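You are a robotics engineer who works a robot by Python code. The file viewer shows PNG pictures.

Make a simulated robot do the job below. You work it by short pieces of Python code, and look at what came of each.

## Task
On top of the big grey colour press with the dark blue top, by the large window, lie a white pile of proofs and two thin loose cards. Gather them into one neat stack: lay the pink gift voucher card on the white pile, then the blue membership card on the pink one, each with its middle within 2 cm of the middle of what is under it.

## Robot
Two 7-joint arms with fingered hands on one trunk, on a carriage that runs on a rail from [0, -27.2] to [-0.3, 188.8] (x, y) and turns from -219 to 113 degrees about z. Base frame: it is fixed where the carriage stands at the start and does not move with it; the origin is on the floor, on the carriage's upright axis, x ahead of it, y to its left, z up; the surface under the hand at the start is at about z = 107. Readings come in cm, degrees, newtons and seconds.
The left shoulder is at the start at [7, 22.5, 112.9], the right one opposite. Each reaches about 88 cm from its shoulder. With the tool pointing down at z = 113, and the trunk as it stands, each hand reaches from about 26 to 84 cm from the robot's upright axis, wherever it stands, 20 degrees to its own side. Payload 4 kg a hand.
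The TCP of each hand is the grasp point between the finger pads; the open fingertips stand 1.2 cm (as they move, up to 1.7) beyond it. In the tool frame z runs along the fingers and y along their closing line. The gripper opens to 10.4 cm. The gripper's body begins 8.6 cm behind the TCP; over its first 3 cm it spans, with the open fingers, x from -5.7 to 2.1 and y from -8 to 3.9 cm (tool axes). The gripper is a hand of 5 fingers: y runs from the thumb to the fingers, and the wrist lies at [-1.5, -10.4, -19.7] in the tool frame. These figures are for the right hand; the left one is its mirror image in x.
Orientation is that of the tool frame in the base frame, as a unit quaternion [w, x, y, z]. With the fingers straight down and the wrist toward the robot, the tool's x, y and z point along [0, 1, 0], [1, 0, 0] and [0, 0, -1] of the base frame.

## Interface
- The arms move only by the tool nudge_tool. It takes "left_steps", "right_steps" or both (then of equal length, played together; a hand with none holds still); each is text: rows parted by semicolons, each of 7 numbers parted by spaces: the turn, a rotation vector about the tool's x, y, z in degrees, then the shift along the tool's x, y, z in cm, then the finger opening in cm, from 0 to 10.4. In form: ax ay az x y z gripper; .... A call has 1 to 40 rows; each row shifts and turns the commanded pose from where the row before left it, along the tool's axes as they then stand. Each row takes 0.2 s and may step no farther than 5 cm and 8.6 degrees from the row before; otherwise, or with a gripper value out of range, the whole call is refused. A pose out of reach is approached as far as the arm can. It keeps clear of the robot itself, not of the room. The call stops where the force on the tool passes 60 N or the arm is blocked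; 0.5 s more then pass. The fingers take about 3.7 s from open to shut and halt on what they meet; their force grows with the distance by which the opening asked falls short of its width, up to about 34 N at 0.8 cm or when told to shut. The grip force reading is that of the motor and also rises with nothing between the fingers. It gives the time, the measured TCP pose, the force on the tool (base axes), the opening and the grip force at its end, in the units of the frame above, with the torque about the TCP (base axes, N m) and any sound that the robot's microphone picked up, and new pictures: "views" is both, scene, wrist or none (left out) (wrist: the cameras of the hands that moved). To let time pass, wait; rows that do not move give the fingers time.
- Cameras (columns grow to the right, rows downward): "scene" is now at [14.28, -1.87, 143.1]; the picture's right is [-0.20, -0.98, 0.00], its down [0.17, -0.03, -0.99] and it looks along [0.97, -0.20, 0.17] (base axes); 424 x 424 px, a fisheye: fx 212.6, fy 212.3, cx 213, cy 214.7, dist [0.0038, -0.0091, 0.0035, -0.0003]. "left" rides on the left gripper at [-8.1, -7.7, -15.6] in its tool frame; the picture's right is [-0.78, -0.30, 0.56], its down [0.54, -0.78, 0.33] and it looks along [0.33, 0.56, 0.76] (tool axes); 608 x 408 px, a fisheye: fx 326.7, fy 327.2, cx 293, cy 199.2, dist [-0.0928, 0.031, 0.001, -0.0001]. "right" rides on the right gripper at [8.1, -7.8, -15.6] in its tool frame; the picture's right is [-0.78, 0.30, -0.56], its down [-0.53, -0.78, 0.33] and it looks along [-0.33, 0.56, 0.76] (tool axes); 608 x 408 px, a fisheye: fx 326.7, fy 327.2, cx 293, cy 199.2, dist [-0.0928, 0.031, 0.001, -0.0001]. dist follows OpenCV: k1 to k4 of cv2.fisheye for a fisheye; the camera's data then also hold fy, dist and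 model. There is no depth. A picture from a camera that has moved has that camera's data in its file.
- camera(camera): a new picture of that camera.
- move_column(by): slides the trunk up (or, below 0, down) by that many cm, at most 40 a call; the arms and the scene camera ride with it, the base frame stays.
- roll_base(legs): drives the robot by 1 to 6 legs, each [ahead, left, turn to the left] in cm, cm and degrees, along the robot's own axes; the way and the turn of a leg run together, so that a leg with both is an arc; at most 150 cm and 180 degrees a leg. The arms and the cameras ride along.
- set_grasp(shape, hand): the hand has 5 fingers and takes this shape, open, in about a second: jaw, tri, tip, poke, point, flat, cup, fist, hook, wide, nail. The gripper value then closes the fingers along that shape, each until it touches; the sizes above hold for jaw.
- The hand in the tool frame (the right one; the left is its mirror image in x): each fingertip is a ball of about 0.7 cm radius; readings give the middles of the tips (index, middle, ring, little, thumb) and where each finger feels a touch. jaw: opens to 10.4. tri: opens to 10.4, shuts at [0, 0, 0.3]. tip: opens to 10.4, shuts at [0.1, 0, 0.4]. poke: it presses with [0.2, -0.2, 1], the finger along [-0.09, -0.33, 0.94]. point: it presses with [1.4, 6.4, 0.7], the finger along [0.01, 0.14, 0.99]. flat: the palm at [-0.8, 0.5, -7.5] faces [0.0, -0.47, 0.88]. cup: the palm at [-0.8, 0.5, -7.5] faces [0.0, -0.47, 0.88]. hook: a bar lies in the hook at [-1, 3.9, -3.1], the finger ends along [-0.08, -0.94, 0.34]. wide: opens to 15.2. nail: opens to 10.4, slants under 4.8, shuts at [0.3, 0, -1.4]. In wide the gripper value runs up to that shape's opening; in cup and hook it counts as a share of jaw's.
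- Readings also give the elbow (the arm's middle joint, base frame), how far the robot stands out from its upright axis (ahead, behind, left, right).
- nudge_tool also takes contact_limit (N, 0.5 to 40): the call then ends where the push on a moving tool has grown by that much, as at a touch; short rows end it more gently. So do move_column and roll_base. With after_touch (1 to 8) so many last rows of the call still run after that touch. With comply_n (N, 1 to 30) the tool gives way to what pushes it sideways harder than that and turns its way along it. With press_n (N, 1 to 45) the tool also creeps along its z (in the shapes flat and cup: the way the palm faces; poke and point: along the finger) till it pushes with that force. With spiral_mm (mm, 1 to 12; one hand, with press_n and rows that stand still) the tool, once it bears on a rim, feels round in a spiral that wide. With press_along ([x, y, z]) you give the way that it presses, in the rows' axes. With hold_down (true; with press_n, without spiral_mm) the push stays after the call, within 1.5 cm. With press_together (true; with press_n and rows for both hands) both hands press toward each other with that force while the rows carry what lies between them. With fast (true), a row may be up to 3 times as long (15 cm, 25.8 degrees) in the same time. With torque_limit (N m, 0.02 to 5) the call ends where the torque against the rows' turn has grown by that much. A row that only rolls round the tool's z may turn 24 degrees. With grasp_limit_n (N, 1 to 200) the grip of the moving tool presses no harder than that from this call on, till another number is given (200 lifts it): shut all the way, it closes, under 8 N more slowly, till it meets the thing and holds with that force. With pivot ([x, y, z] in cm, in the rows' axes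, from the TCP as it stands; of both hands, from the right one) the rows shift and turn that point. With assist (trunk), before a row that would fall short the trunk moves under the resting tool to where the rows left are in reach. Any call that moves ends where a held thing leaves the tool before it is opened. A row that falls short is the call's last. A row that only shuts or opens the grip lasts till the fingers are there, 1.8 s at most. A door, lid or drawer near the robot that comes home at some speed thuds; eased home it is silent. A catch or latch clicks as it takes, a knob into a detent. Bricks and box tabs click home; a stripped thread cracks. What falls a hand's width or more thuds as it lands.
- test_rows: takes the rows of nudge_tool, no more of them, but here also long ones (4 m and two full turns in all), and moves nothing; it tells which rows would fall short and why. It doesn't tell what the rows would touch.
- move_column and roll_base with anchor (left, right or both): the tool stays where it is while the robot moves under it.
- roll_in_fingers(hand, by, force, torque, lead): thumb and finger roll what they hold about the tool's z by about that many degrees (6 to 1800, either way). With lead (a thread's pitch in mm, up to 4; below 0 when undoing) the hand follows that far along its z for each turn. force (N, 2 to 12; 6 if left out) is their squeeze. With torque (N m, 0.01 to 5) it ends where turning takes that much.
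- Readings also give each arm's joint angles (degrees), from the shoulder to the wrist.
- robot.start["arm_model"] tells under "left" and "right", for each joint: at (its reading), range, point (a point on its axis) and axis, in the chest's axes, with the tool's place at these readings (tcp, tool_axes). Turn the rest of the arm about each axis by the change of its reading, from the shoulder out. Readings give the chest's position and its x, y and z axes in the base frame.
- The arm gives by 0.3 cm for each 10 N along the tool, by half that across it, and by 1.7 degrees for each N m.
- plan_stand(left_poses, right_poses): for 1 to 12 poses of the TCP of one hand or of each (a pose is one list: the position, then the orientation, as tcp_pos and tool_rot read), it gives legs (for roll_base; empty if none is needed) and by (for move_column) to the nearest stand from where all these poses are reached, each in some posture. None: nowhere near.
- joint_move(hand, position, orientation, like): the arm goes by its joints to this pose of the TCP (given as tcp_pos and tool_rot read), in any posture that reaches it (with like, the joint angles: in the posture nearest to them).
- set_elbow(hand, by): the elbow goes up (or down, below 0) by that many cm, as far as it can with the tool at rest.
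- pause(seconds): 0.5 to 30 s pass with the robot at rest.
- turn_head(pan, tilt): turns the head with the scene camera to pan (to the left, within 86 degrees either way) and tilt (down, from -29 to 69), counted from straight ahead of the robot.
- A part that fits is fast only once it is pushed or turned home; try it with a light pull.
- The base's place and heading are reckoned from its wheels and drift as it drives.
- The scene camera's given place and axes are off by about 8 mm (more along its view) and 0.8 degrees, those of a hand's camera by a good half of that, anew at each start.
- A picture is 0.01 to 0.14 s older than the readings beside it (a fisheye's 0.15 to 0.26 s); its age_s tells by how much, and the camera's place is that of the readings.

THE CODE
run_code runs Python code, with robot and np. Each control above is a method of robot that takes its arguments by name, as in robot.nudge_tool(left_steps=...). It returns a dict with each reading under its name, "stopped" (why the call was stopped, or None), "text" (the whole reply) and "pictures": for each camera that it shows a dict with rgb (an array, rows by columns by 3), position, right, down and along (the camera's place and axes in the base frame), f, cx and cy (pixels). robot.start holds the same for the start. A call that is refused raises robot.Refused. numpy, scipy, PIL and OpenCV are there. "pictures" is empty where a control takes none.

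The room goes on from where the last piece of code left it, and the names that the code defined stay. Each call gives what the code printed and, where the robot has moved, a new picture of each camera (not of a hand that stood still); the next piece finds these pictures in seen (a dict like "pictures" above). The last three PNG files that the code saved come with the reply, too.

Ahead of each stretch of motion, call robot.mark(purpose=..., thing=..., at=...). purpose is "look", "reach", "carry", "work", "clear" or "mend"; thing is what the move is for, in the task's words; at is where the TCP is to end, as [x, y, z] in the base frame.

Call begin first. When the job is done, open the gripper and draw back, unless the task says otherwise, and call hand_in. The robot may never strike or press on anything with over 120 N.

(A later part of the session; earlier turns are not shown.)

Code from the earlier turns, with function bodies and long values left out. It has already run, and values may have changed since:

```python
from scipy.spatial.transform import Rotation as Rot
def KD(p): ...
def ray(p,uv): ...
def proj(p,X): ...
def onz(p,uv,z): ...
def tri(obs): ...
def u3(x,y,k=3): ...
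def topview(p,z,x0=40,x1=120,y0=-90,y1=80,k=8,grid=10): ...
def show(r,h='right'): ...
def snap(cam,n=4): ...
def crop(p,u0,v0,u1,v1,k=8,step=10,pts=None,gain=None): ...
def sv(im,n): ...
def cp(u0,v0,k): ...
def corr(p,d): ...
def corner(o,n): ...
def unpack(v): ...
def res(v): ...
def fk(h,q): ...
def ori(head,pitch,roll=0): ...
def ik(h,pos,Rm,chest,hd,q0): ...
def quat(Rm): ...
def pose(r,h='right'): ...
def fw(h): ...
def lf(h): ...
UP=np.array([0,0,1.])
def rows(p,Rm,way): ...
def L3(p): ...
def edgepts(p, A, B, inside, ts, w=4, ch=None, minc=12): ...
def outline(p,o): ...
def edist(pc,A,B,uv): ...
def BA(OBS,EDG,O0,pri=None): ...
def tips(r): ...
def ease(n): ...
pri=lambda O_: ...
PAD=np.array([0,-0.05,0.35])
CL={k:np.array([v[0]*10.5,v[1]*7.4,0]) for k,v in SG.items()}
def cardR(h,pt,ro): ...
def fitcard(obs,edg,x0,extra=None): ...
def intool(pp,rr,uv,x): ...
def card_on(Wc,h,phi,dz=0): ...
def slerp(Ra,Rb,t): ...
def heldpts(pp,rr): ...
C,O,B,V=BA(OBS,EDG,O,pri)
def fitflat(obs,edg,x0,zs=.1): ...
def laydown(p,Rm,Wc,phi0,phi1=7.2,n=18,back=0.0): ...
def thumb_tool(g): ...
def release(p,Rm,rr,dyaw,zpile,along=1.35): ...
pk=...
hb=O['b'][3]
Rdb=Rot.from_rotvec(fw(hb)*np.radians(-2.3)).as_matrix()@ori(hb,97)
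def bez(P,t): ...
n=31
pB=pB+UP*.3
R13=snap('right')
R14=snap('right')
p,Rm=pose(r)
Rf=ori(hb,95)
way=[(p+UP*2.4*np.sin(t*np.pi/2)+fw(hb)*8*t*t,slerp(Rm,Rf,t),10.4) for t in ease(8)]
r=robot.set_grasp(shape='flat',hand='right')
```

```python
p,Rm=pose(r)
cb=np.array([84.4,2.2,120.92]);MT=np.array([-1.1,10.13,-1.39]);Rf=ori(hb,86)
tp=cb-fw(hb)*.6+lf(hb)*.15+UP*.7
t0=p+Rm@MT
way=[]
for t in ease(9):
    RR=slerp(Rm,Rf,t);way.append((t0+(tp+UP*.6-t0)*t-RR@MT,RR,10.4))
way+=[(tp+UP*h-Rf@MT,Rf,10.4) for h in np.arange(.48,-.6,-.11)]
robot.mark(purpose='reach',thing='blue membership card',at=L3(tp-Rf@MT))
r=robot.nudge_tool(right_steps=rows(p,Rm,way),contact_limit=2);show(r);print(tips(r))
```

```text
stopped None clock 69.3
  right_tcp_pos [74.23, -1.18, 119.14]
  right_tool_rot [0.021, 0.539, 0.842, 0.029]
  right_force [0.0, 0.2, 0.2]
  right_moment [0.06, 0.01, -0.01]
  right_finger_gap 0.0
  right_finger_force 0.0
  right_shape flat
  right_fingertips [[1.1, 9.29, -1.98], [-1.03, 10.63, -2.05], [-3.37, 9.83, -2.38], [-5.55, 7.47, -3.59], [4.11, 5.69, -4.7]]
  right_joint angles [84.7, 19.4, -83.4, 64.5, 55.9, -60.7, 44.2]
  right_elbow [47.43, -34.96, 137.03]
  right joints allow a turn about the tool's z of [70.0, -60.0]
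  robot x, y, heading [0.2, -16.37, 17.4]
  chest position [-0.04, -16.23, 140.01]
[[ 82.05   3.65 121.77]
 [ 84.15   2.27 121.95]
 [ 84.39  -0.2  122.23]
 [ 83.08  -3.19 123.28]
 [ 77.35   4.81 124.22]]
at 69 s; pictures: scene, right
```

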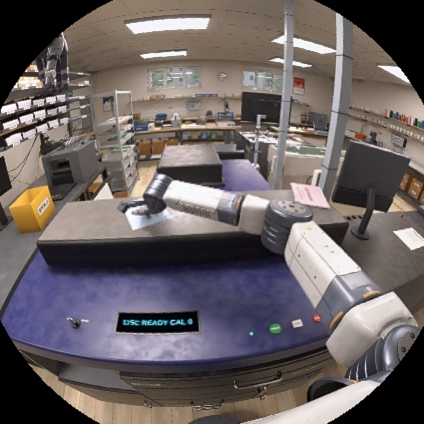

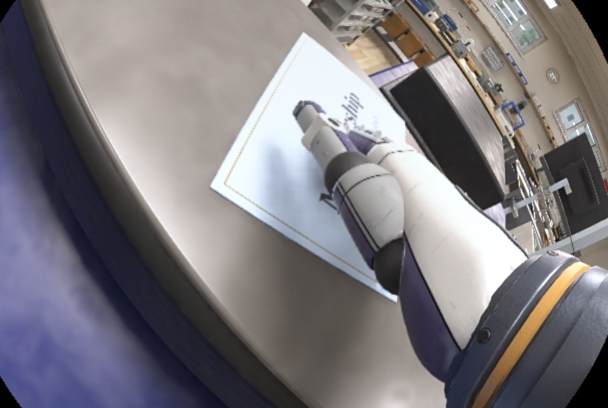

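```python
p,Rm=pose(r);MT=np.array(r['right_fingertips'][1]);t0=p+Rm@MT
Rf2=Rot.from_rotvec(fw(hb)*np.radians(5)).as_matrix()@Rm
way=[]
for t in(.35,.7,1):
    RR=slerp(Rm,Rf2,t);way.append((t0-lf(hb)*.4*t-UP*.15*t-RR@MT,RR,10.4))
way+=[(way[-1][0]-UP*h,Rf2,10.4) for h in np.arange(.1,.9,.1)]
robot.mark(purpose='reach',thing='blue membership card',at=L3(way[4][0]))
r=robot.nudge_tool(right_steps=rows(p,Rm,way),contact_limit=2.5);show(r);print(tips(r))
if r['stopped']:
    p,Rm=pose(r)
    way=[(p-fw(hb)*13.3*t,Rm,10.4) for t in [0,0]+list(ease(19))]
    robot.mark(purpose='work',thing='blue membership card',at=L3(way[-1][0]))
    r=robot.nudge_tool(right_steps=rows(p,Rm,way),press_n=4,press_along=[float(v) for v in Rm.T@-UP]);show(r)
    print(tips(r))
R15=snap('right');L15=snap('left')
sv(crop(R15,170,0,440,330,4,20),'a.png')
sv(topview(corr(R15,C['right']),120.92,x0=55,x1=102,y0=-25,y1=25,k=16,grid=5),'c.png')
```

```text
stopped stopped in row 11 (right hand): the force on the tool changed by as much as was asked; the commanded pose now lies on the row's line, as far along as the tool got clock 72.0
  right_tcp_pos [74.2, -1.39, 118.9]
  right_tool_rot [-0.013, 0.539, 0.84, 0.058]
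  right_force [0.2, 0.7, 3.2]
  right_moment [0.06, -0.19, -0.03]
  right_finger_gap 0.0
  right_finger_force 0.0
  right_shape flat
  right_fingertips [[1.19, 9.66, -2.35], [-1.04, 10.65, -1.95], [-3.37, 9.83, -2.38], [-5.55, 7.47, -3.59], [4.11, 5.69, -4.7]]
  right_touch [None, [-1.13, 10.57, -1.4], None, None, None]
  right_joint angles [82.8, 21.5, -81.1, 65.4, 57.5, -57.5, 44.3]
  right_elbow [47.37, -36.31, 136.23]
  right joints allow a turn about the tool's z of [70.0, -60.0]
  robot x, y, heading [0.2, -16.37, 17.4]
  chest position [-0.09, -16.25, 140.01]
[[ 82.37   3.4  122.14]
 [ 84.22   1.84 121.64]
 [ 84.43  -0.65 121.8 ]
 [ 83.15  -3.73 122.62]
 [ 77.45   4.15 124.39]]
stopped None clock 76.5
  right_tcp_pos [62.28, -6.94, 118.66]
  right_tool_rot [-0.011, 0.539, 0.84, 0.06]
  right_force [1.8, 0.0, 4.1]
  right_moment [0.15, -0.39, 0.0]
  right_finger_gap 9.59
  right_finger_force 0.1
  right_shape flat
  right_fingertips [[1.23, 9.64, -2.51], [-1.03, 10.59, -1.93], [-3.21, 9.73, -2.42], [-5.55, 7.47, -3.59], [4.11, 5.69, -4.7]]
  right_touch [None, [-1.12, 10.63, -1.48], [-3.3, 9.65, -1.78], None, None]
  right_joint angles [78.8, 38.2, -80.0, 102.4, 48.1, -68.7, 62.7]
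  right_elbow [45.27, -45.77, 134.78]
  right joints allow a turn about the tool's z of [140.0, -190.0]
  robot x, y, heading [0.2, -16.37, 17.4]
  chest position [-0.04, -16.29, 139.86]
[[ 70.39  -2.14 122.11]
 [ 72.23  -3.73 121.43]
 [ 72.34  -6.11 121.66]
 [ 71.21  -9.29 122.43]
 [ 65.5   -1.41 124.17]]
at 76 s; pictures: scene, right, a.png, c.png
```

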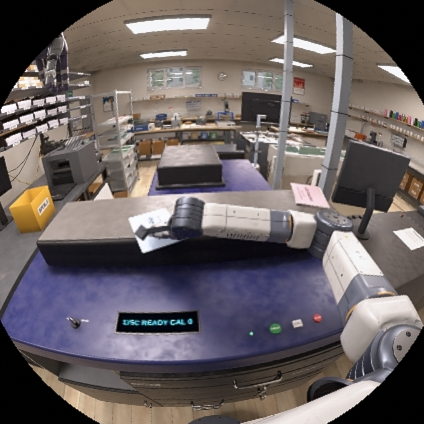

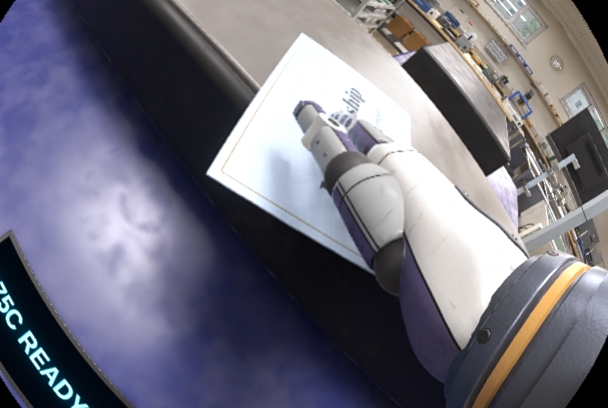

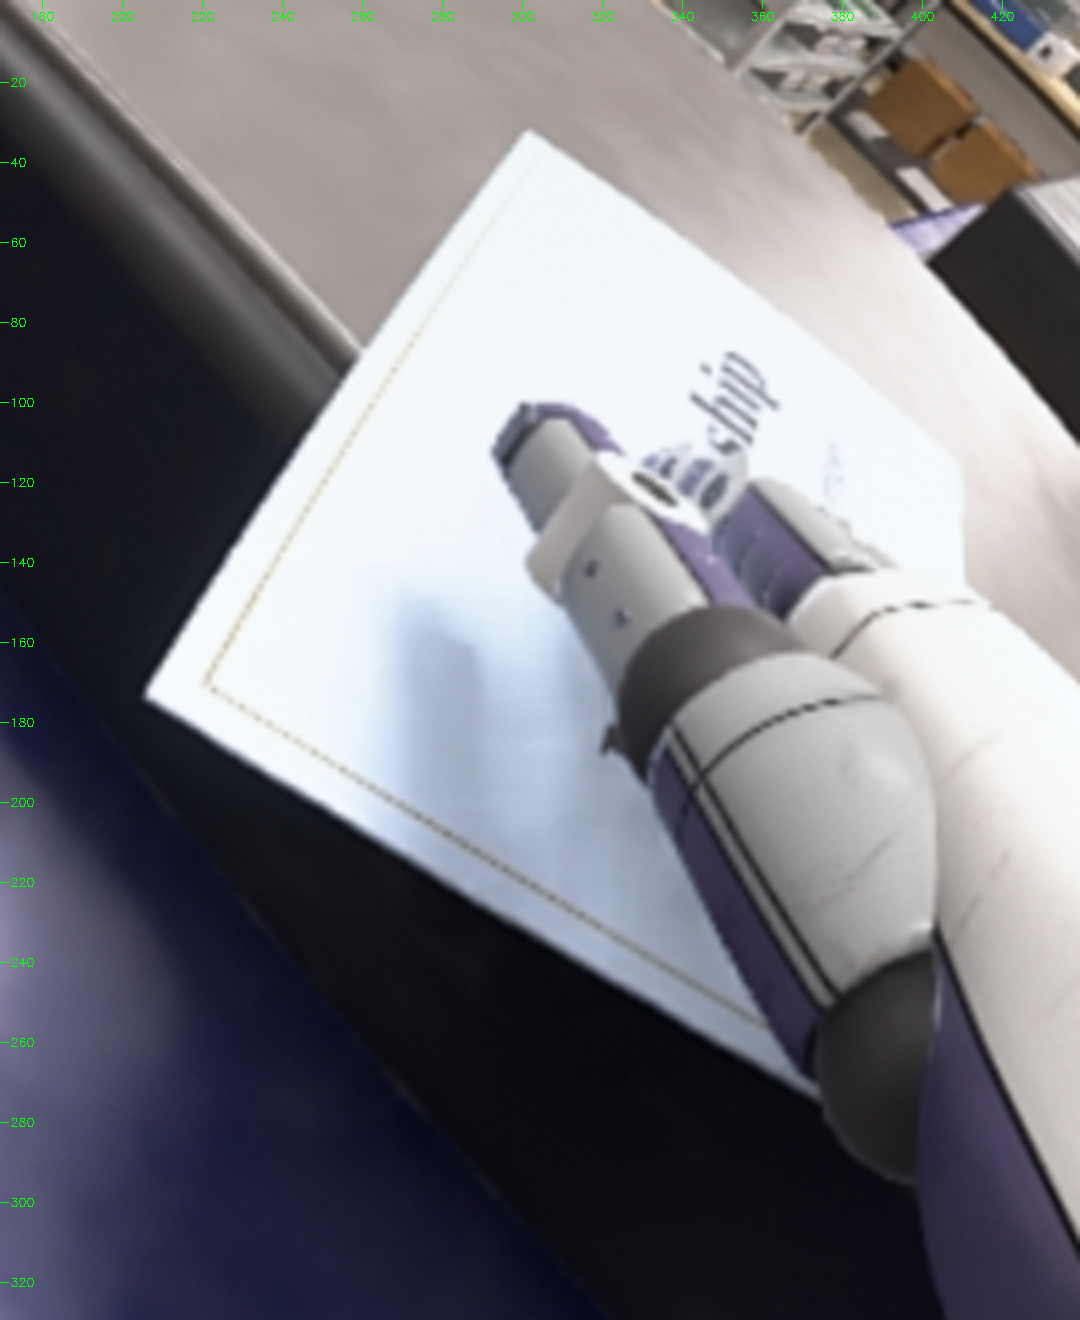

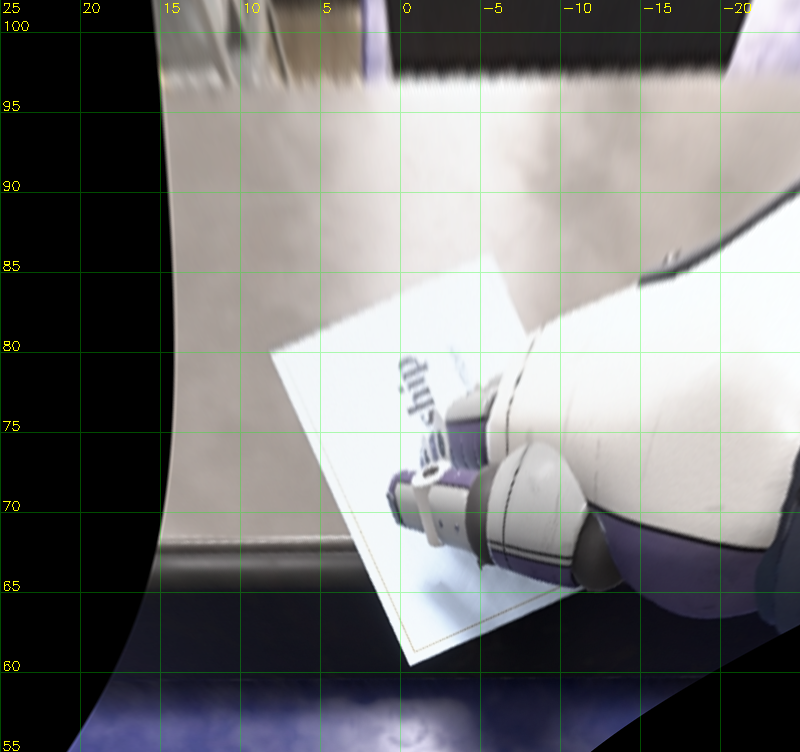

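```python
a=cp(170,0,4)
bq=fitflat([(R15,'NL',a(142,696)),(R15,'FL',a(528,128))],[(R15,'NL','NR',a(816,1101)),(R15,'NR','FR',a(964,560)),(R15,'FL','FR',a(680,225))],[73,-3,120.9,24],.15);print('blue',bq)
hq=bq[3];cq=bq[:3].copy();cq[2]=120.85
gp=cq-fw(hq)*(10.5-1.7)+lf(hq)*0.7;print(gp)
Rg=ori(hq,20);pg=gp-Rg@PAD
p,Rm=pose(r)
pm=pg-fw(hq)*1.0;pm[2]=124.5;Rmid=ori(hq,75)
way=[(p+(pm-p)*[t*t,t*t,t],slerp(Rm,Rmid,t*t),10.4) for t in ease(7)]
robot.mark(purpose='reach',thing='blue membership card',at=L3(pg))
r=robot.nudge_tool(right_steps=rows(p,Rm,way))
r=robot.set_grasp(shape='jaw',hand='right');show(r);print(tips(r))
R16=snap('right')
sv(crop(R16,100,10,440,330,4,20,pts=outline(R16,[*bq[:4],21,14.8])),'a.png')
```

```text
res [-0.05 -0.03  0.55 -0.59  0.42  0.02 -2.21  1.88 -1.3   0.14]
blue [ 72.84  -3.12 121.18  24.08  -0.39   0.04]
[ 64.52  -6.07 120.85]
stopped None clock 79.2
  right_tcp_pos [63.37, -6.63, 124.2]
  right_tool_rot [0.068, 0.541, 0.832, 0.102]
  right_force [-0.2, 0.2, -1.0]
  right_moment [0.02, -0.01, -0.01]
  right_finger_gap 9.98
  right_finger_force 0.0
  right_shape jaw
  right_fingertips [[0.54, 6.27, 0.2], [-1.17, 6.08, 0.4], [-2.79, 6.35, -0.12], [-4.45, 5.98, -2.09], [0.95, -5.26, 0.42]]
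  right_joint angles [82.6, 37.7, -78.9, 106.4, 40.8, -73.6, 65.0]
  right_elbow [45.76, -45.69, 136.54]
  robot x, y, heading [0.2, -16.37, 17.4]
  chest position [-0.14, -16.23, 139.86]
[[ 68.75  -3.65 125.53]
 [ 69.32  -5.27 125.29]
 [ 70.1   -6.69 125.87]
 [ 70.01  -8.54 127.69]
 [ 58.42  -7.79 122.51]]
at 79 s; pictures: scene, right, a.png
```

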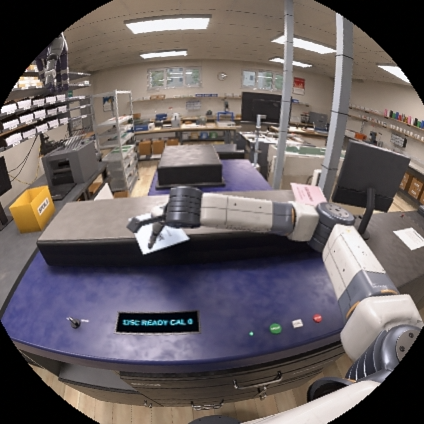

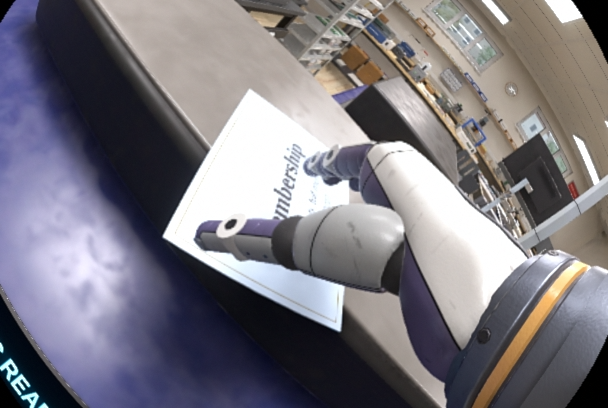

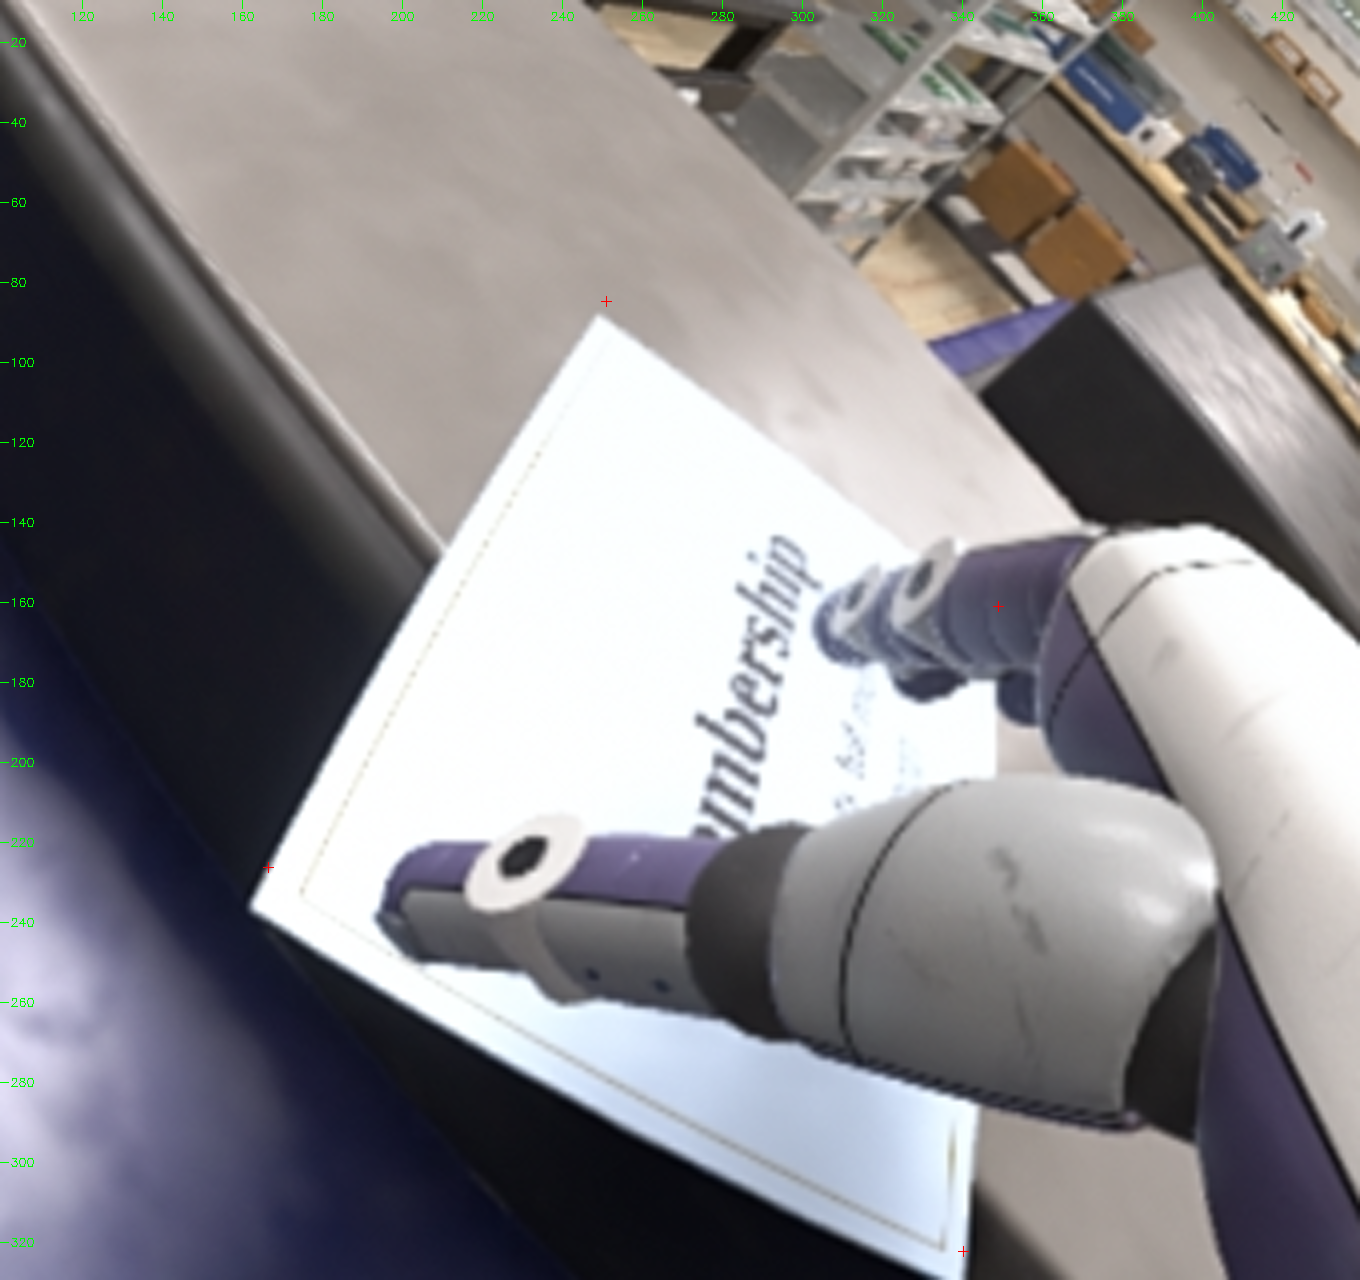

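```python
a=cp(100,10,4)
bq2=fitflat([(R16,'NL',a(247,907)),(R16,'FL',a(599,312))],[(R16,'NL','NR',a(930,1272)),(R16,'NR','FR',a(970,1200)),(R16,'NR','FR',a(996,740)),(R16,'FL','FR',a(760,430))],[73,-3,120.9,24],.15);print('blue',bq2)
print(onz(corr(R16,C['right']),a(247,907),120.9),onz(corr(R15,C['right']),cp(170,0,4)(142,696),120.9))
L16=snap('left');S16=snap('scene')
sv(np.concatenate([topview(corr(x,C[x['cam']]),120.9,x0=55,x1=92,y0=-20,y1=15,k=16,grid=5) for x in(R16,L16,S16)],1),'c.png')
print(R16['position'],R16['age_s'],pose(r)[0]+pose(r)[1]@[8.1,-7.8,-15.6])
```

```text
res [ 0.59 -0.13 -0.19  0.03 -0.23  0.55  0.12 -0.51  1.82 -0.3  -0.48]
blue [ 72.12  -3.46 121.17  24.09  -0.09  -0.14]
[ 59.63  -0.93 120.9 ] [ 60.38  -0.59 120.9 ]
[ 49.7   -3.89 137.46] 0.211 [ 49.69  -3.8  137.41]
at 79 s; pictures: c.png
```

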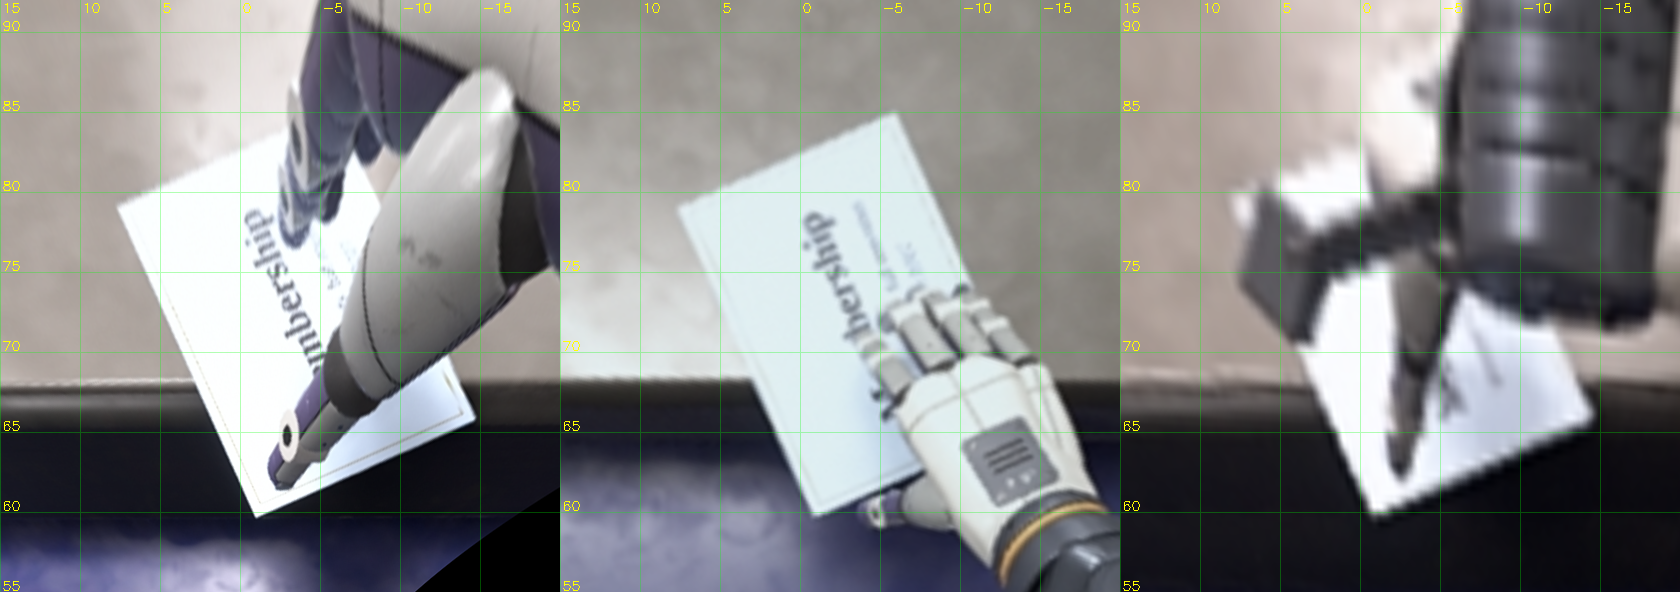

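```python
hq=24.1;cq=np.array([72.22,-3.42,120.9])
gp=cq-fw(hq)*(10.5-1.75)+lf(hq)*0.2
Rg=ori(hq,20);pg=gp-Rg@PAD+UP*.15
p,Rm=pose(r)
n=15
way=[(p+(pg-p)*t,slerp(Rm,Rg,t),10.4+(3-10.4)*i/(n-1)) for i,t in enumerate(ease(n))]
tx=robot.test_rows(right_steps=rows(p,Rm,way))['text'];print(tx)
dm=9
for pp,RR,g in way:
    th=pp+RR@[0,-g/2-.5,.3]-gp;dm=min(dm,np.hypot(th@fw(hq)+1.75,th[2]))
print('thumb clearance',dm)
if tx.startswith('every') and dm>1.6:
    robot.mark(purpose='reach',thing='blue membership card',at=L3(pg))
    r=robot.nudge_tool(right_steps=rows(p,Rm,way),contact_limit=9);show(r);print(tips(r),pg)
R17=snap('right')
sv(crop(R17,100,100,460,360,4,20,pts=outline(R17,[*cq,hq,21,14.8])+[proj(corr(R17,C['right']),x) for x in list(tips(r))+[gp]]),'a.png')
```

```text
every row is in reach
right fingertips at the last pose, as now bent (base frame): [[65.7, -5.4, 127.1], [66.6, -6.9, 126.8], [66.9, -8.6, 127.3], [65.8, -10.9, 127.7], [62.2, -6.6, 116.2]]
thumb clearance 1.7677198870330846
stopped None clock 82.7
  right_tcp_pos [63.85, -6.83, 121.44]
  right_tool_rot [0.31, 0.446, 0.688, 0.482]
  right_force [0.1, 0.2, -0.5]
  right_moment [-0.02, 0.03, 0.01]
  right_finger_gap 3.01
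  right_finger_force 0.0
  right_shape jaw
  right_fingertips [[0.56, 2.06, 0.47], [-1.08, 2.2, 0.41], [-2.84, 2.12, -0.03], [-4.28, 2.52, -1.22], [-0.04, -2.33, 0.23]]
  right_joint angles [55.0, 40.7, -85.9, 108.4, -54.0, -67.2, 108.2]
  right_elbow [40.81, -48.55, 124.49]
  right joints allow a turn about the tool's z of [160.0, -120.0]
  robot x, y, heading [0.2, -16.37, 17.4]
  chest position [-0.14, -16.23, 139.85]
[[ 64.67  -5.85 123.21]
 [ 65.34  -7.35 123.36]
 [ 65.66  -9.14 123.43]
 [ 65.36 -10.86 124.21]
 [ 63.33  -7.1  119.17]] [ 63.87  -6.94 121.22]
at 83 s; pictures: scene, right, a.png
```

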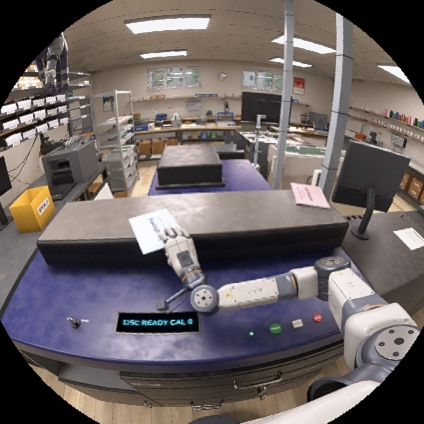

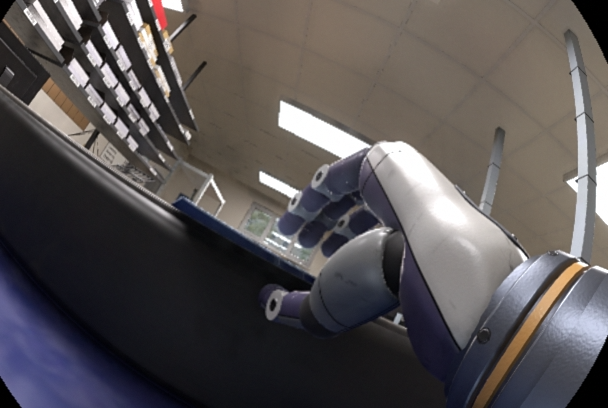

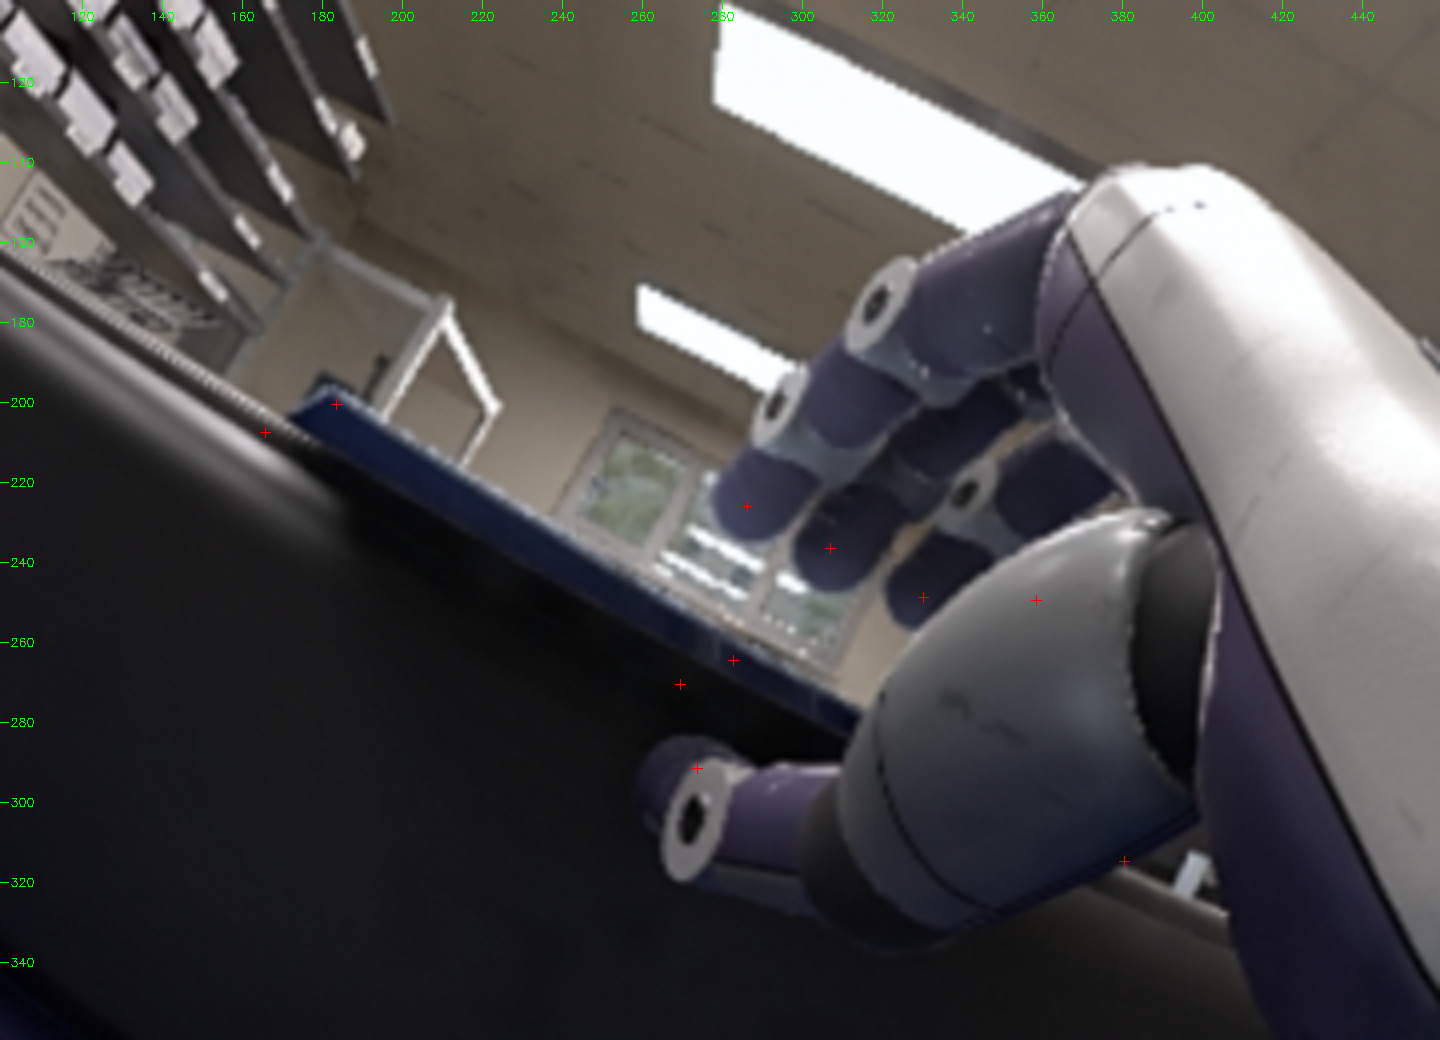

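```python
p,Rm=pose(r)
way=[(p+fw(hq)*.05,Rm,2.0)]+[(p+UP*.05+fw(hq)*.1,Rm,0)]*7
robot.mark(purpose='reach',thing='blue membership card',at=L3(way[-1][0]))
r=robot.nudge_tool(right_steps=rows(p,Rm,way),grasp_limit_n=8);show(r)
tc=r.get('right_touch')
if tc and tc[4] and (tc[0] or tc[1]) and r['right_finger_force']>5:
    p,Rm=pose(r)
    way=[(p+UP*12.5*t+np.array([4,-1,0])*t*t,Rm,0) for t in ease(12)]
    robot.mark(purpose='carry',thing='blue membership card',at=L3(way[-1][0]))
    r=robot.nudge_tool(right_steps=rows(p,Rm,way));show(r)
R18=snap('right');L18=snap('left')
sv(crop(R18,100,100,500,400,4,20),'a.png');sv(crop(L18,380,90,608,290,5,20),'b.png')
```

```text
stopped None clock 86.1
  right_tcp_pos [63.96, -6.88, 121.31]
  right_tool_rot [0.31, 0.444, 0.688, 0.482]
  right_force [0.6, -0.1, 0.3]
  right_mean force [-0.01, -0.06, 0.75]
  right_moment [-0.01, -0.08, 0.01]
  right_finger_gap 0.0
  right_finger_force 7.6
  right_shape jaw
  right_fingertips [[0.69, 0.55, 0.34], [-1.02, 0.67, 0.41], [-2.73, 0.4, 0.0], [-4.28, 0.29, -1.22], [0.04, -0.82, 0.32]]
  right_touch [[0.6, 0.21, 0.51], [-1.14, 0.08, 0.6], [-2.65, -0.1, 0.21], None, [0.02, -0.42, -0.27]]
  right_joint angles [56.0, 40.6, -87.1, 108.0, -53.9, -67.7, 108.9]
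  right_elbow [41.18, -48.3, 124.79]
  right joints allow a turn about the tool's z of [160.0, -120.0]
  robot x, y, heading [0.2, -16.37, 17.4]
  chest position [-0.14, -16.23, 139.89]
stopped None clock 88.9
  right_tcp_pos [68.03, -7.93, 133.81]
  right_tool_rot [0.308, 0.445, 0.689, 0.482]
  right_force [-0.2, 0.3, 0.3]
  right_moment [0.02, 0.0, 0.0]
  right_finger_gap 0.0
  right_finger_force 8.5
  right_shape jaw
  right_fingertips [[0.66, 0.65, 0.38], [-1.06, 0.59, 0.29], [-2.72, 0.28, 0.02], [-4.21, 0.29, -1.2], [0.11, -0.54, 0.37]]
  right_touch [[0.78, 0.22, 0.23], [-0.99, 0.03, 0.19], [-2.62, -0.3, -0.07], [-4.21, -0.25, -1.36], [0.0, -0.08, 0.39]]
  right_joint angles [68.6, 45.0, -80.1, 112.6, -34.8, -60.7, 99.1]
  right_elbow [42.96, -50.1, 130.71]
  right joints allow a turn about the tool's z of [150.0, -320.0]
  robot x, y, heading [0.2, -16.37, 17.4]
  chest position [-0.13, -16.21, 139.86]
at 89 s; pictures: scene, right, a.png, b.png
```

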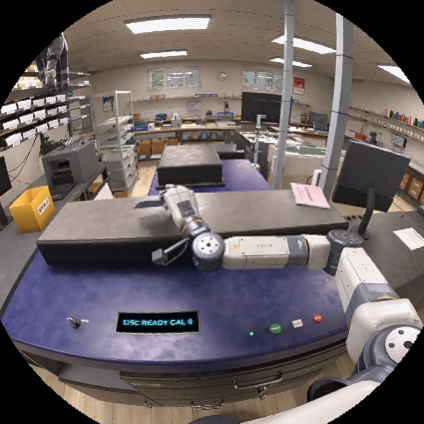

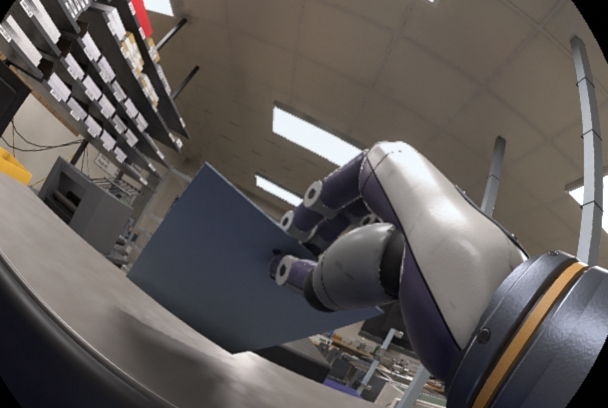

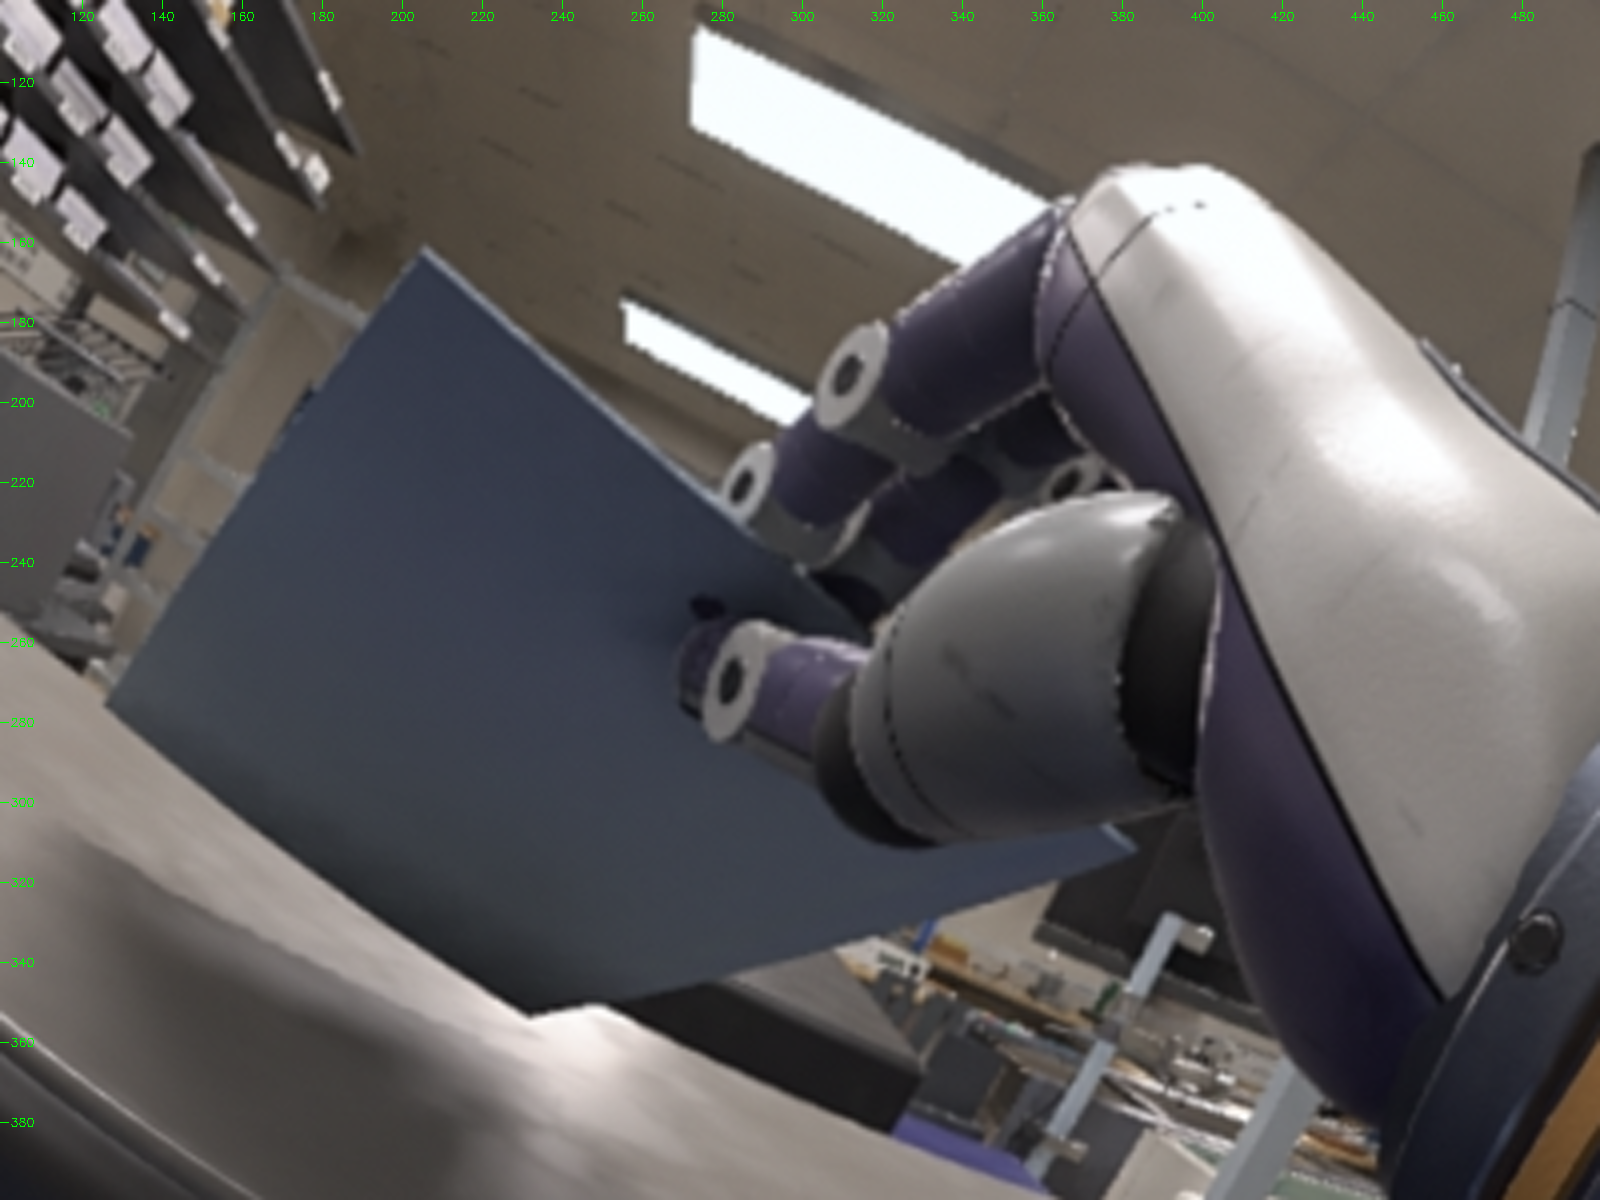

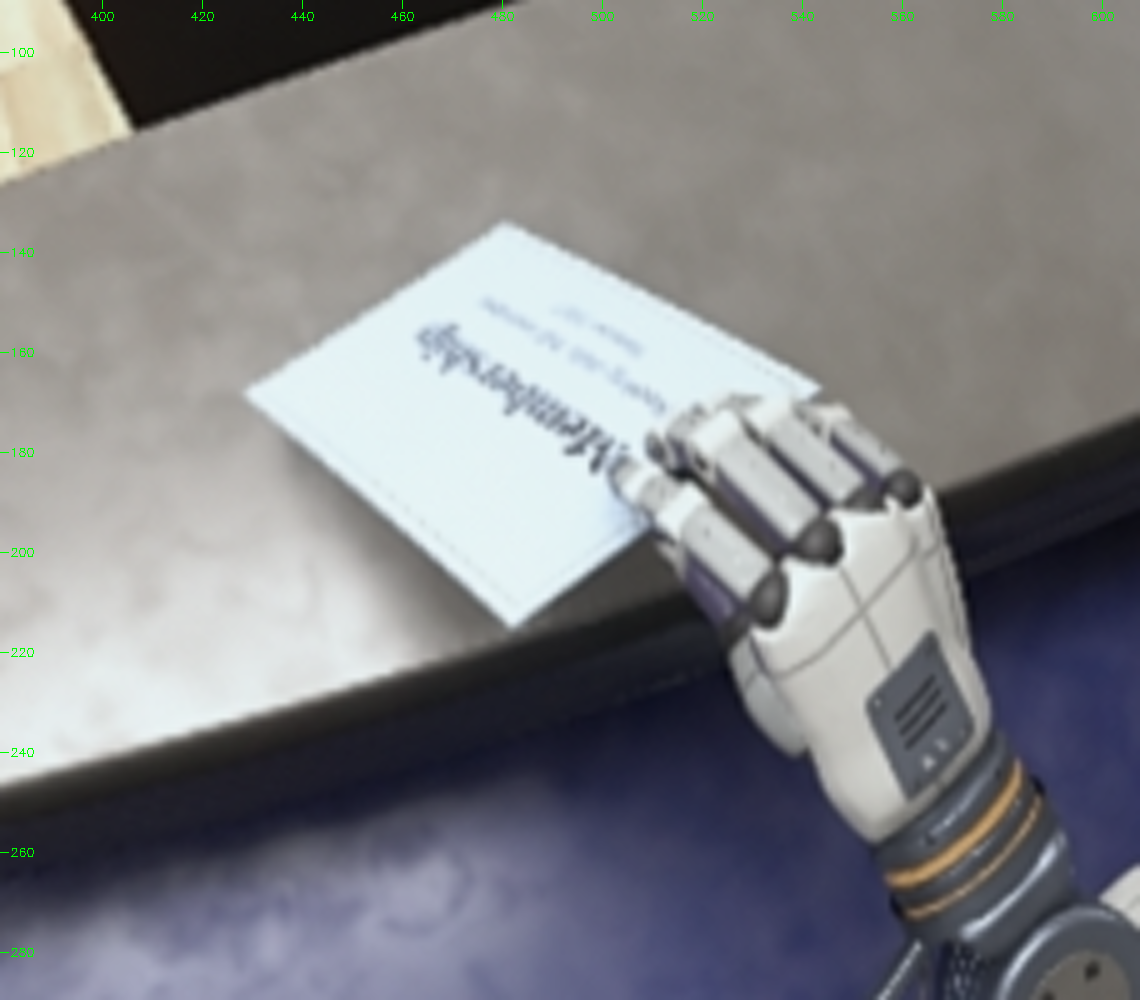

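```python
a=cp(100,100,4);b=cp(380,90,5)
p,Rm=pose(r)
v=fitcard([(R18,'NL',a(424,249)),(R18,'FL',a(104,705)),(R18,'FR',a(528,1017)),(R18,'NR',a(1138,850)),
 (L18,'NL',b(514,631)),(L18,'FL',b(241,393)),(L18,'FR',b(506,220))],[],[77,-4,129,24,30,5],
 lambda v,Rk:[(p+Rm@[0,-.03,.39]-v[:3])@Rk[:,2]/.15])
print(v);Rk=cardR(*v[3:])
for n in CL: print(n,v[:3]+Rk@CL[n])
relR=Rk.T@Rm;relp=Rk.T@(p-v[:3]);print(relp,np.degrees(np.arctan2(relR[1,2],relR[0,2])))
W2=np.array([89.2,-68.42,122.15]);hw=-19.3
ck,Rk2=card_on(W2,hw,29,1.5)
pA=ck+Rk2@relp;RA=Rk2@relR
way=[(bez([p,p+[2,-8,5],pA+[-1,12,3],pA],t),slerp(Rm,RA,t),0) for t in ease(32)]
print(pA,max(np.linalg.norm(way[i+1][0]-way[i][0]) for i in range(31)),robot.test_rows(right_steps=rows(p,Rm,way))['text'])
print(np.array([min((pp-RR@relR.T@relp+RR@relR.T@CL[n])[2] for n in CL) for pp,RR,g in way]))
```

```text
res [-0.22 -0.22 -0.73 -0.37  0.47 -0.09 -0.34  0.12  0.7  -0.82  1.24 -0.18  0.15 -0.18  0.29]
[ 74.76  -4.97 129.1   25.37  32.46  10.11]
NL [ 64.27  -1.88 135.83]
NR [ 69.25 -15.64 133.64]
FR [ 85.26  -8.05 122.37]
FL [ 80.28   5.71 124.56]
[-8.73  0.21 -0.01] 1.424051378379136
[ 83.3  -66.13 133.01] 3.694596644330619 every row is in reach
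right fingertips at the last pose, as now bent (base frame): [[83.9, -65.4, 133.5], [83.3, -67.1, 133.6], [82.5, -68.6, 133.7], [81.0, -69.7, 134.3], [83.2, -66.1, 132.4]]
[122.41 122.52 122.71 122.96 123.25 123.58 123.93 124.29 124.63 124.95 125.23 125.47 125.65 125.77 125.83 125.83 125.78 125.68 125.54 125.37 125.18 124.98
 124.78 124.57 124.39 124.21 124.06 123.93 123.83 123.76 123.71 123.7 ]
at 89 s; pictures: scene
```

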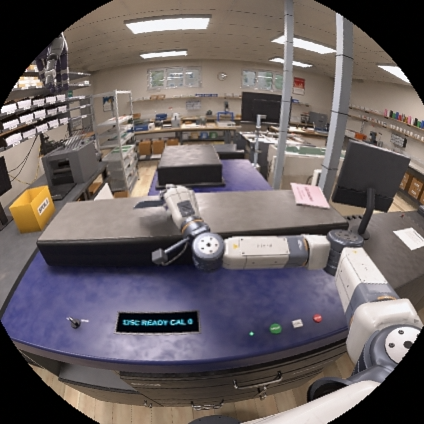

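```python
pA=pA+UP*.6
way=[(bez([p,p+[2,-8,5],pA+[-1,12,3],pA],t),slerp(Rm,RA,t),0) for t in ease(32)]
robot.mark(purpose='carry',thing='blue membership card',at=L3(pA))
r=robot.nudge_tool(right_steps=rows(p,Rm,way));show(r)
R19=snap('right')
PK=[*pk[:4],21,14.8]
sv(crop(R19,0,120,420,408,4,20,pts=heldpts(R19,r)+outline(R19,PK)),'a.png')
```

```text
stopped None clock 95.4
  right_tcp_pos [83.13, -65.9, 133.56]
  right_tool_rot [0.507, 0.61, 0.521, 0.316]
  right_force [-0.9, 0.2, 0.5]
  right_moment [0.01, 0.01, 0.0]
  right_finger_gap 0.0
  right_finger_force 3.6
  right_shape jaw
  right_fingertips [[0.56, 0.59, 0.4], [-1.06, 0.27, 0.37], [-2.72, 0.28, 0.02], [-4.31, 0.52, -1.17], [0.01, -0.54, 0.27]]
  right_joint angles [63.2, 80.0, -75.7, 71.8, -58.0, -38.9, 137.3]
  right_elbow [30.23, -65.06, 136.65]
  right joints allow a turn about the tool's z of [320.0, -40.0]
  robot x, y, heading [0.2, -16.37, 17.4]
  chest position [-0.13, -16.23, 139.86]
at 95 s; pictures: scene, right, a.png
```

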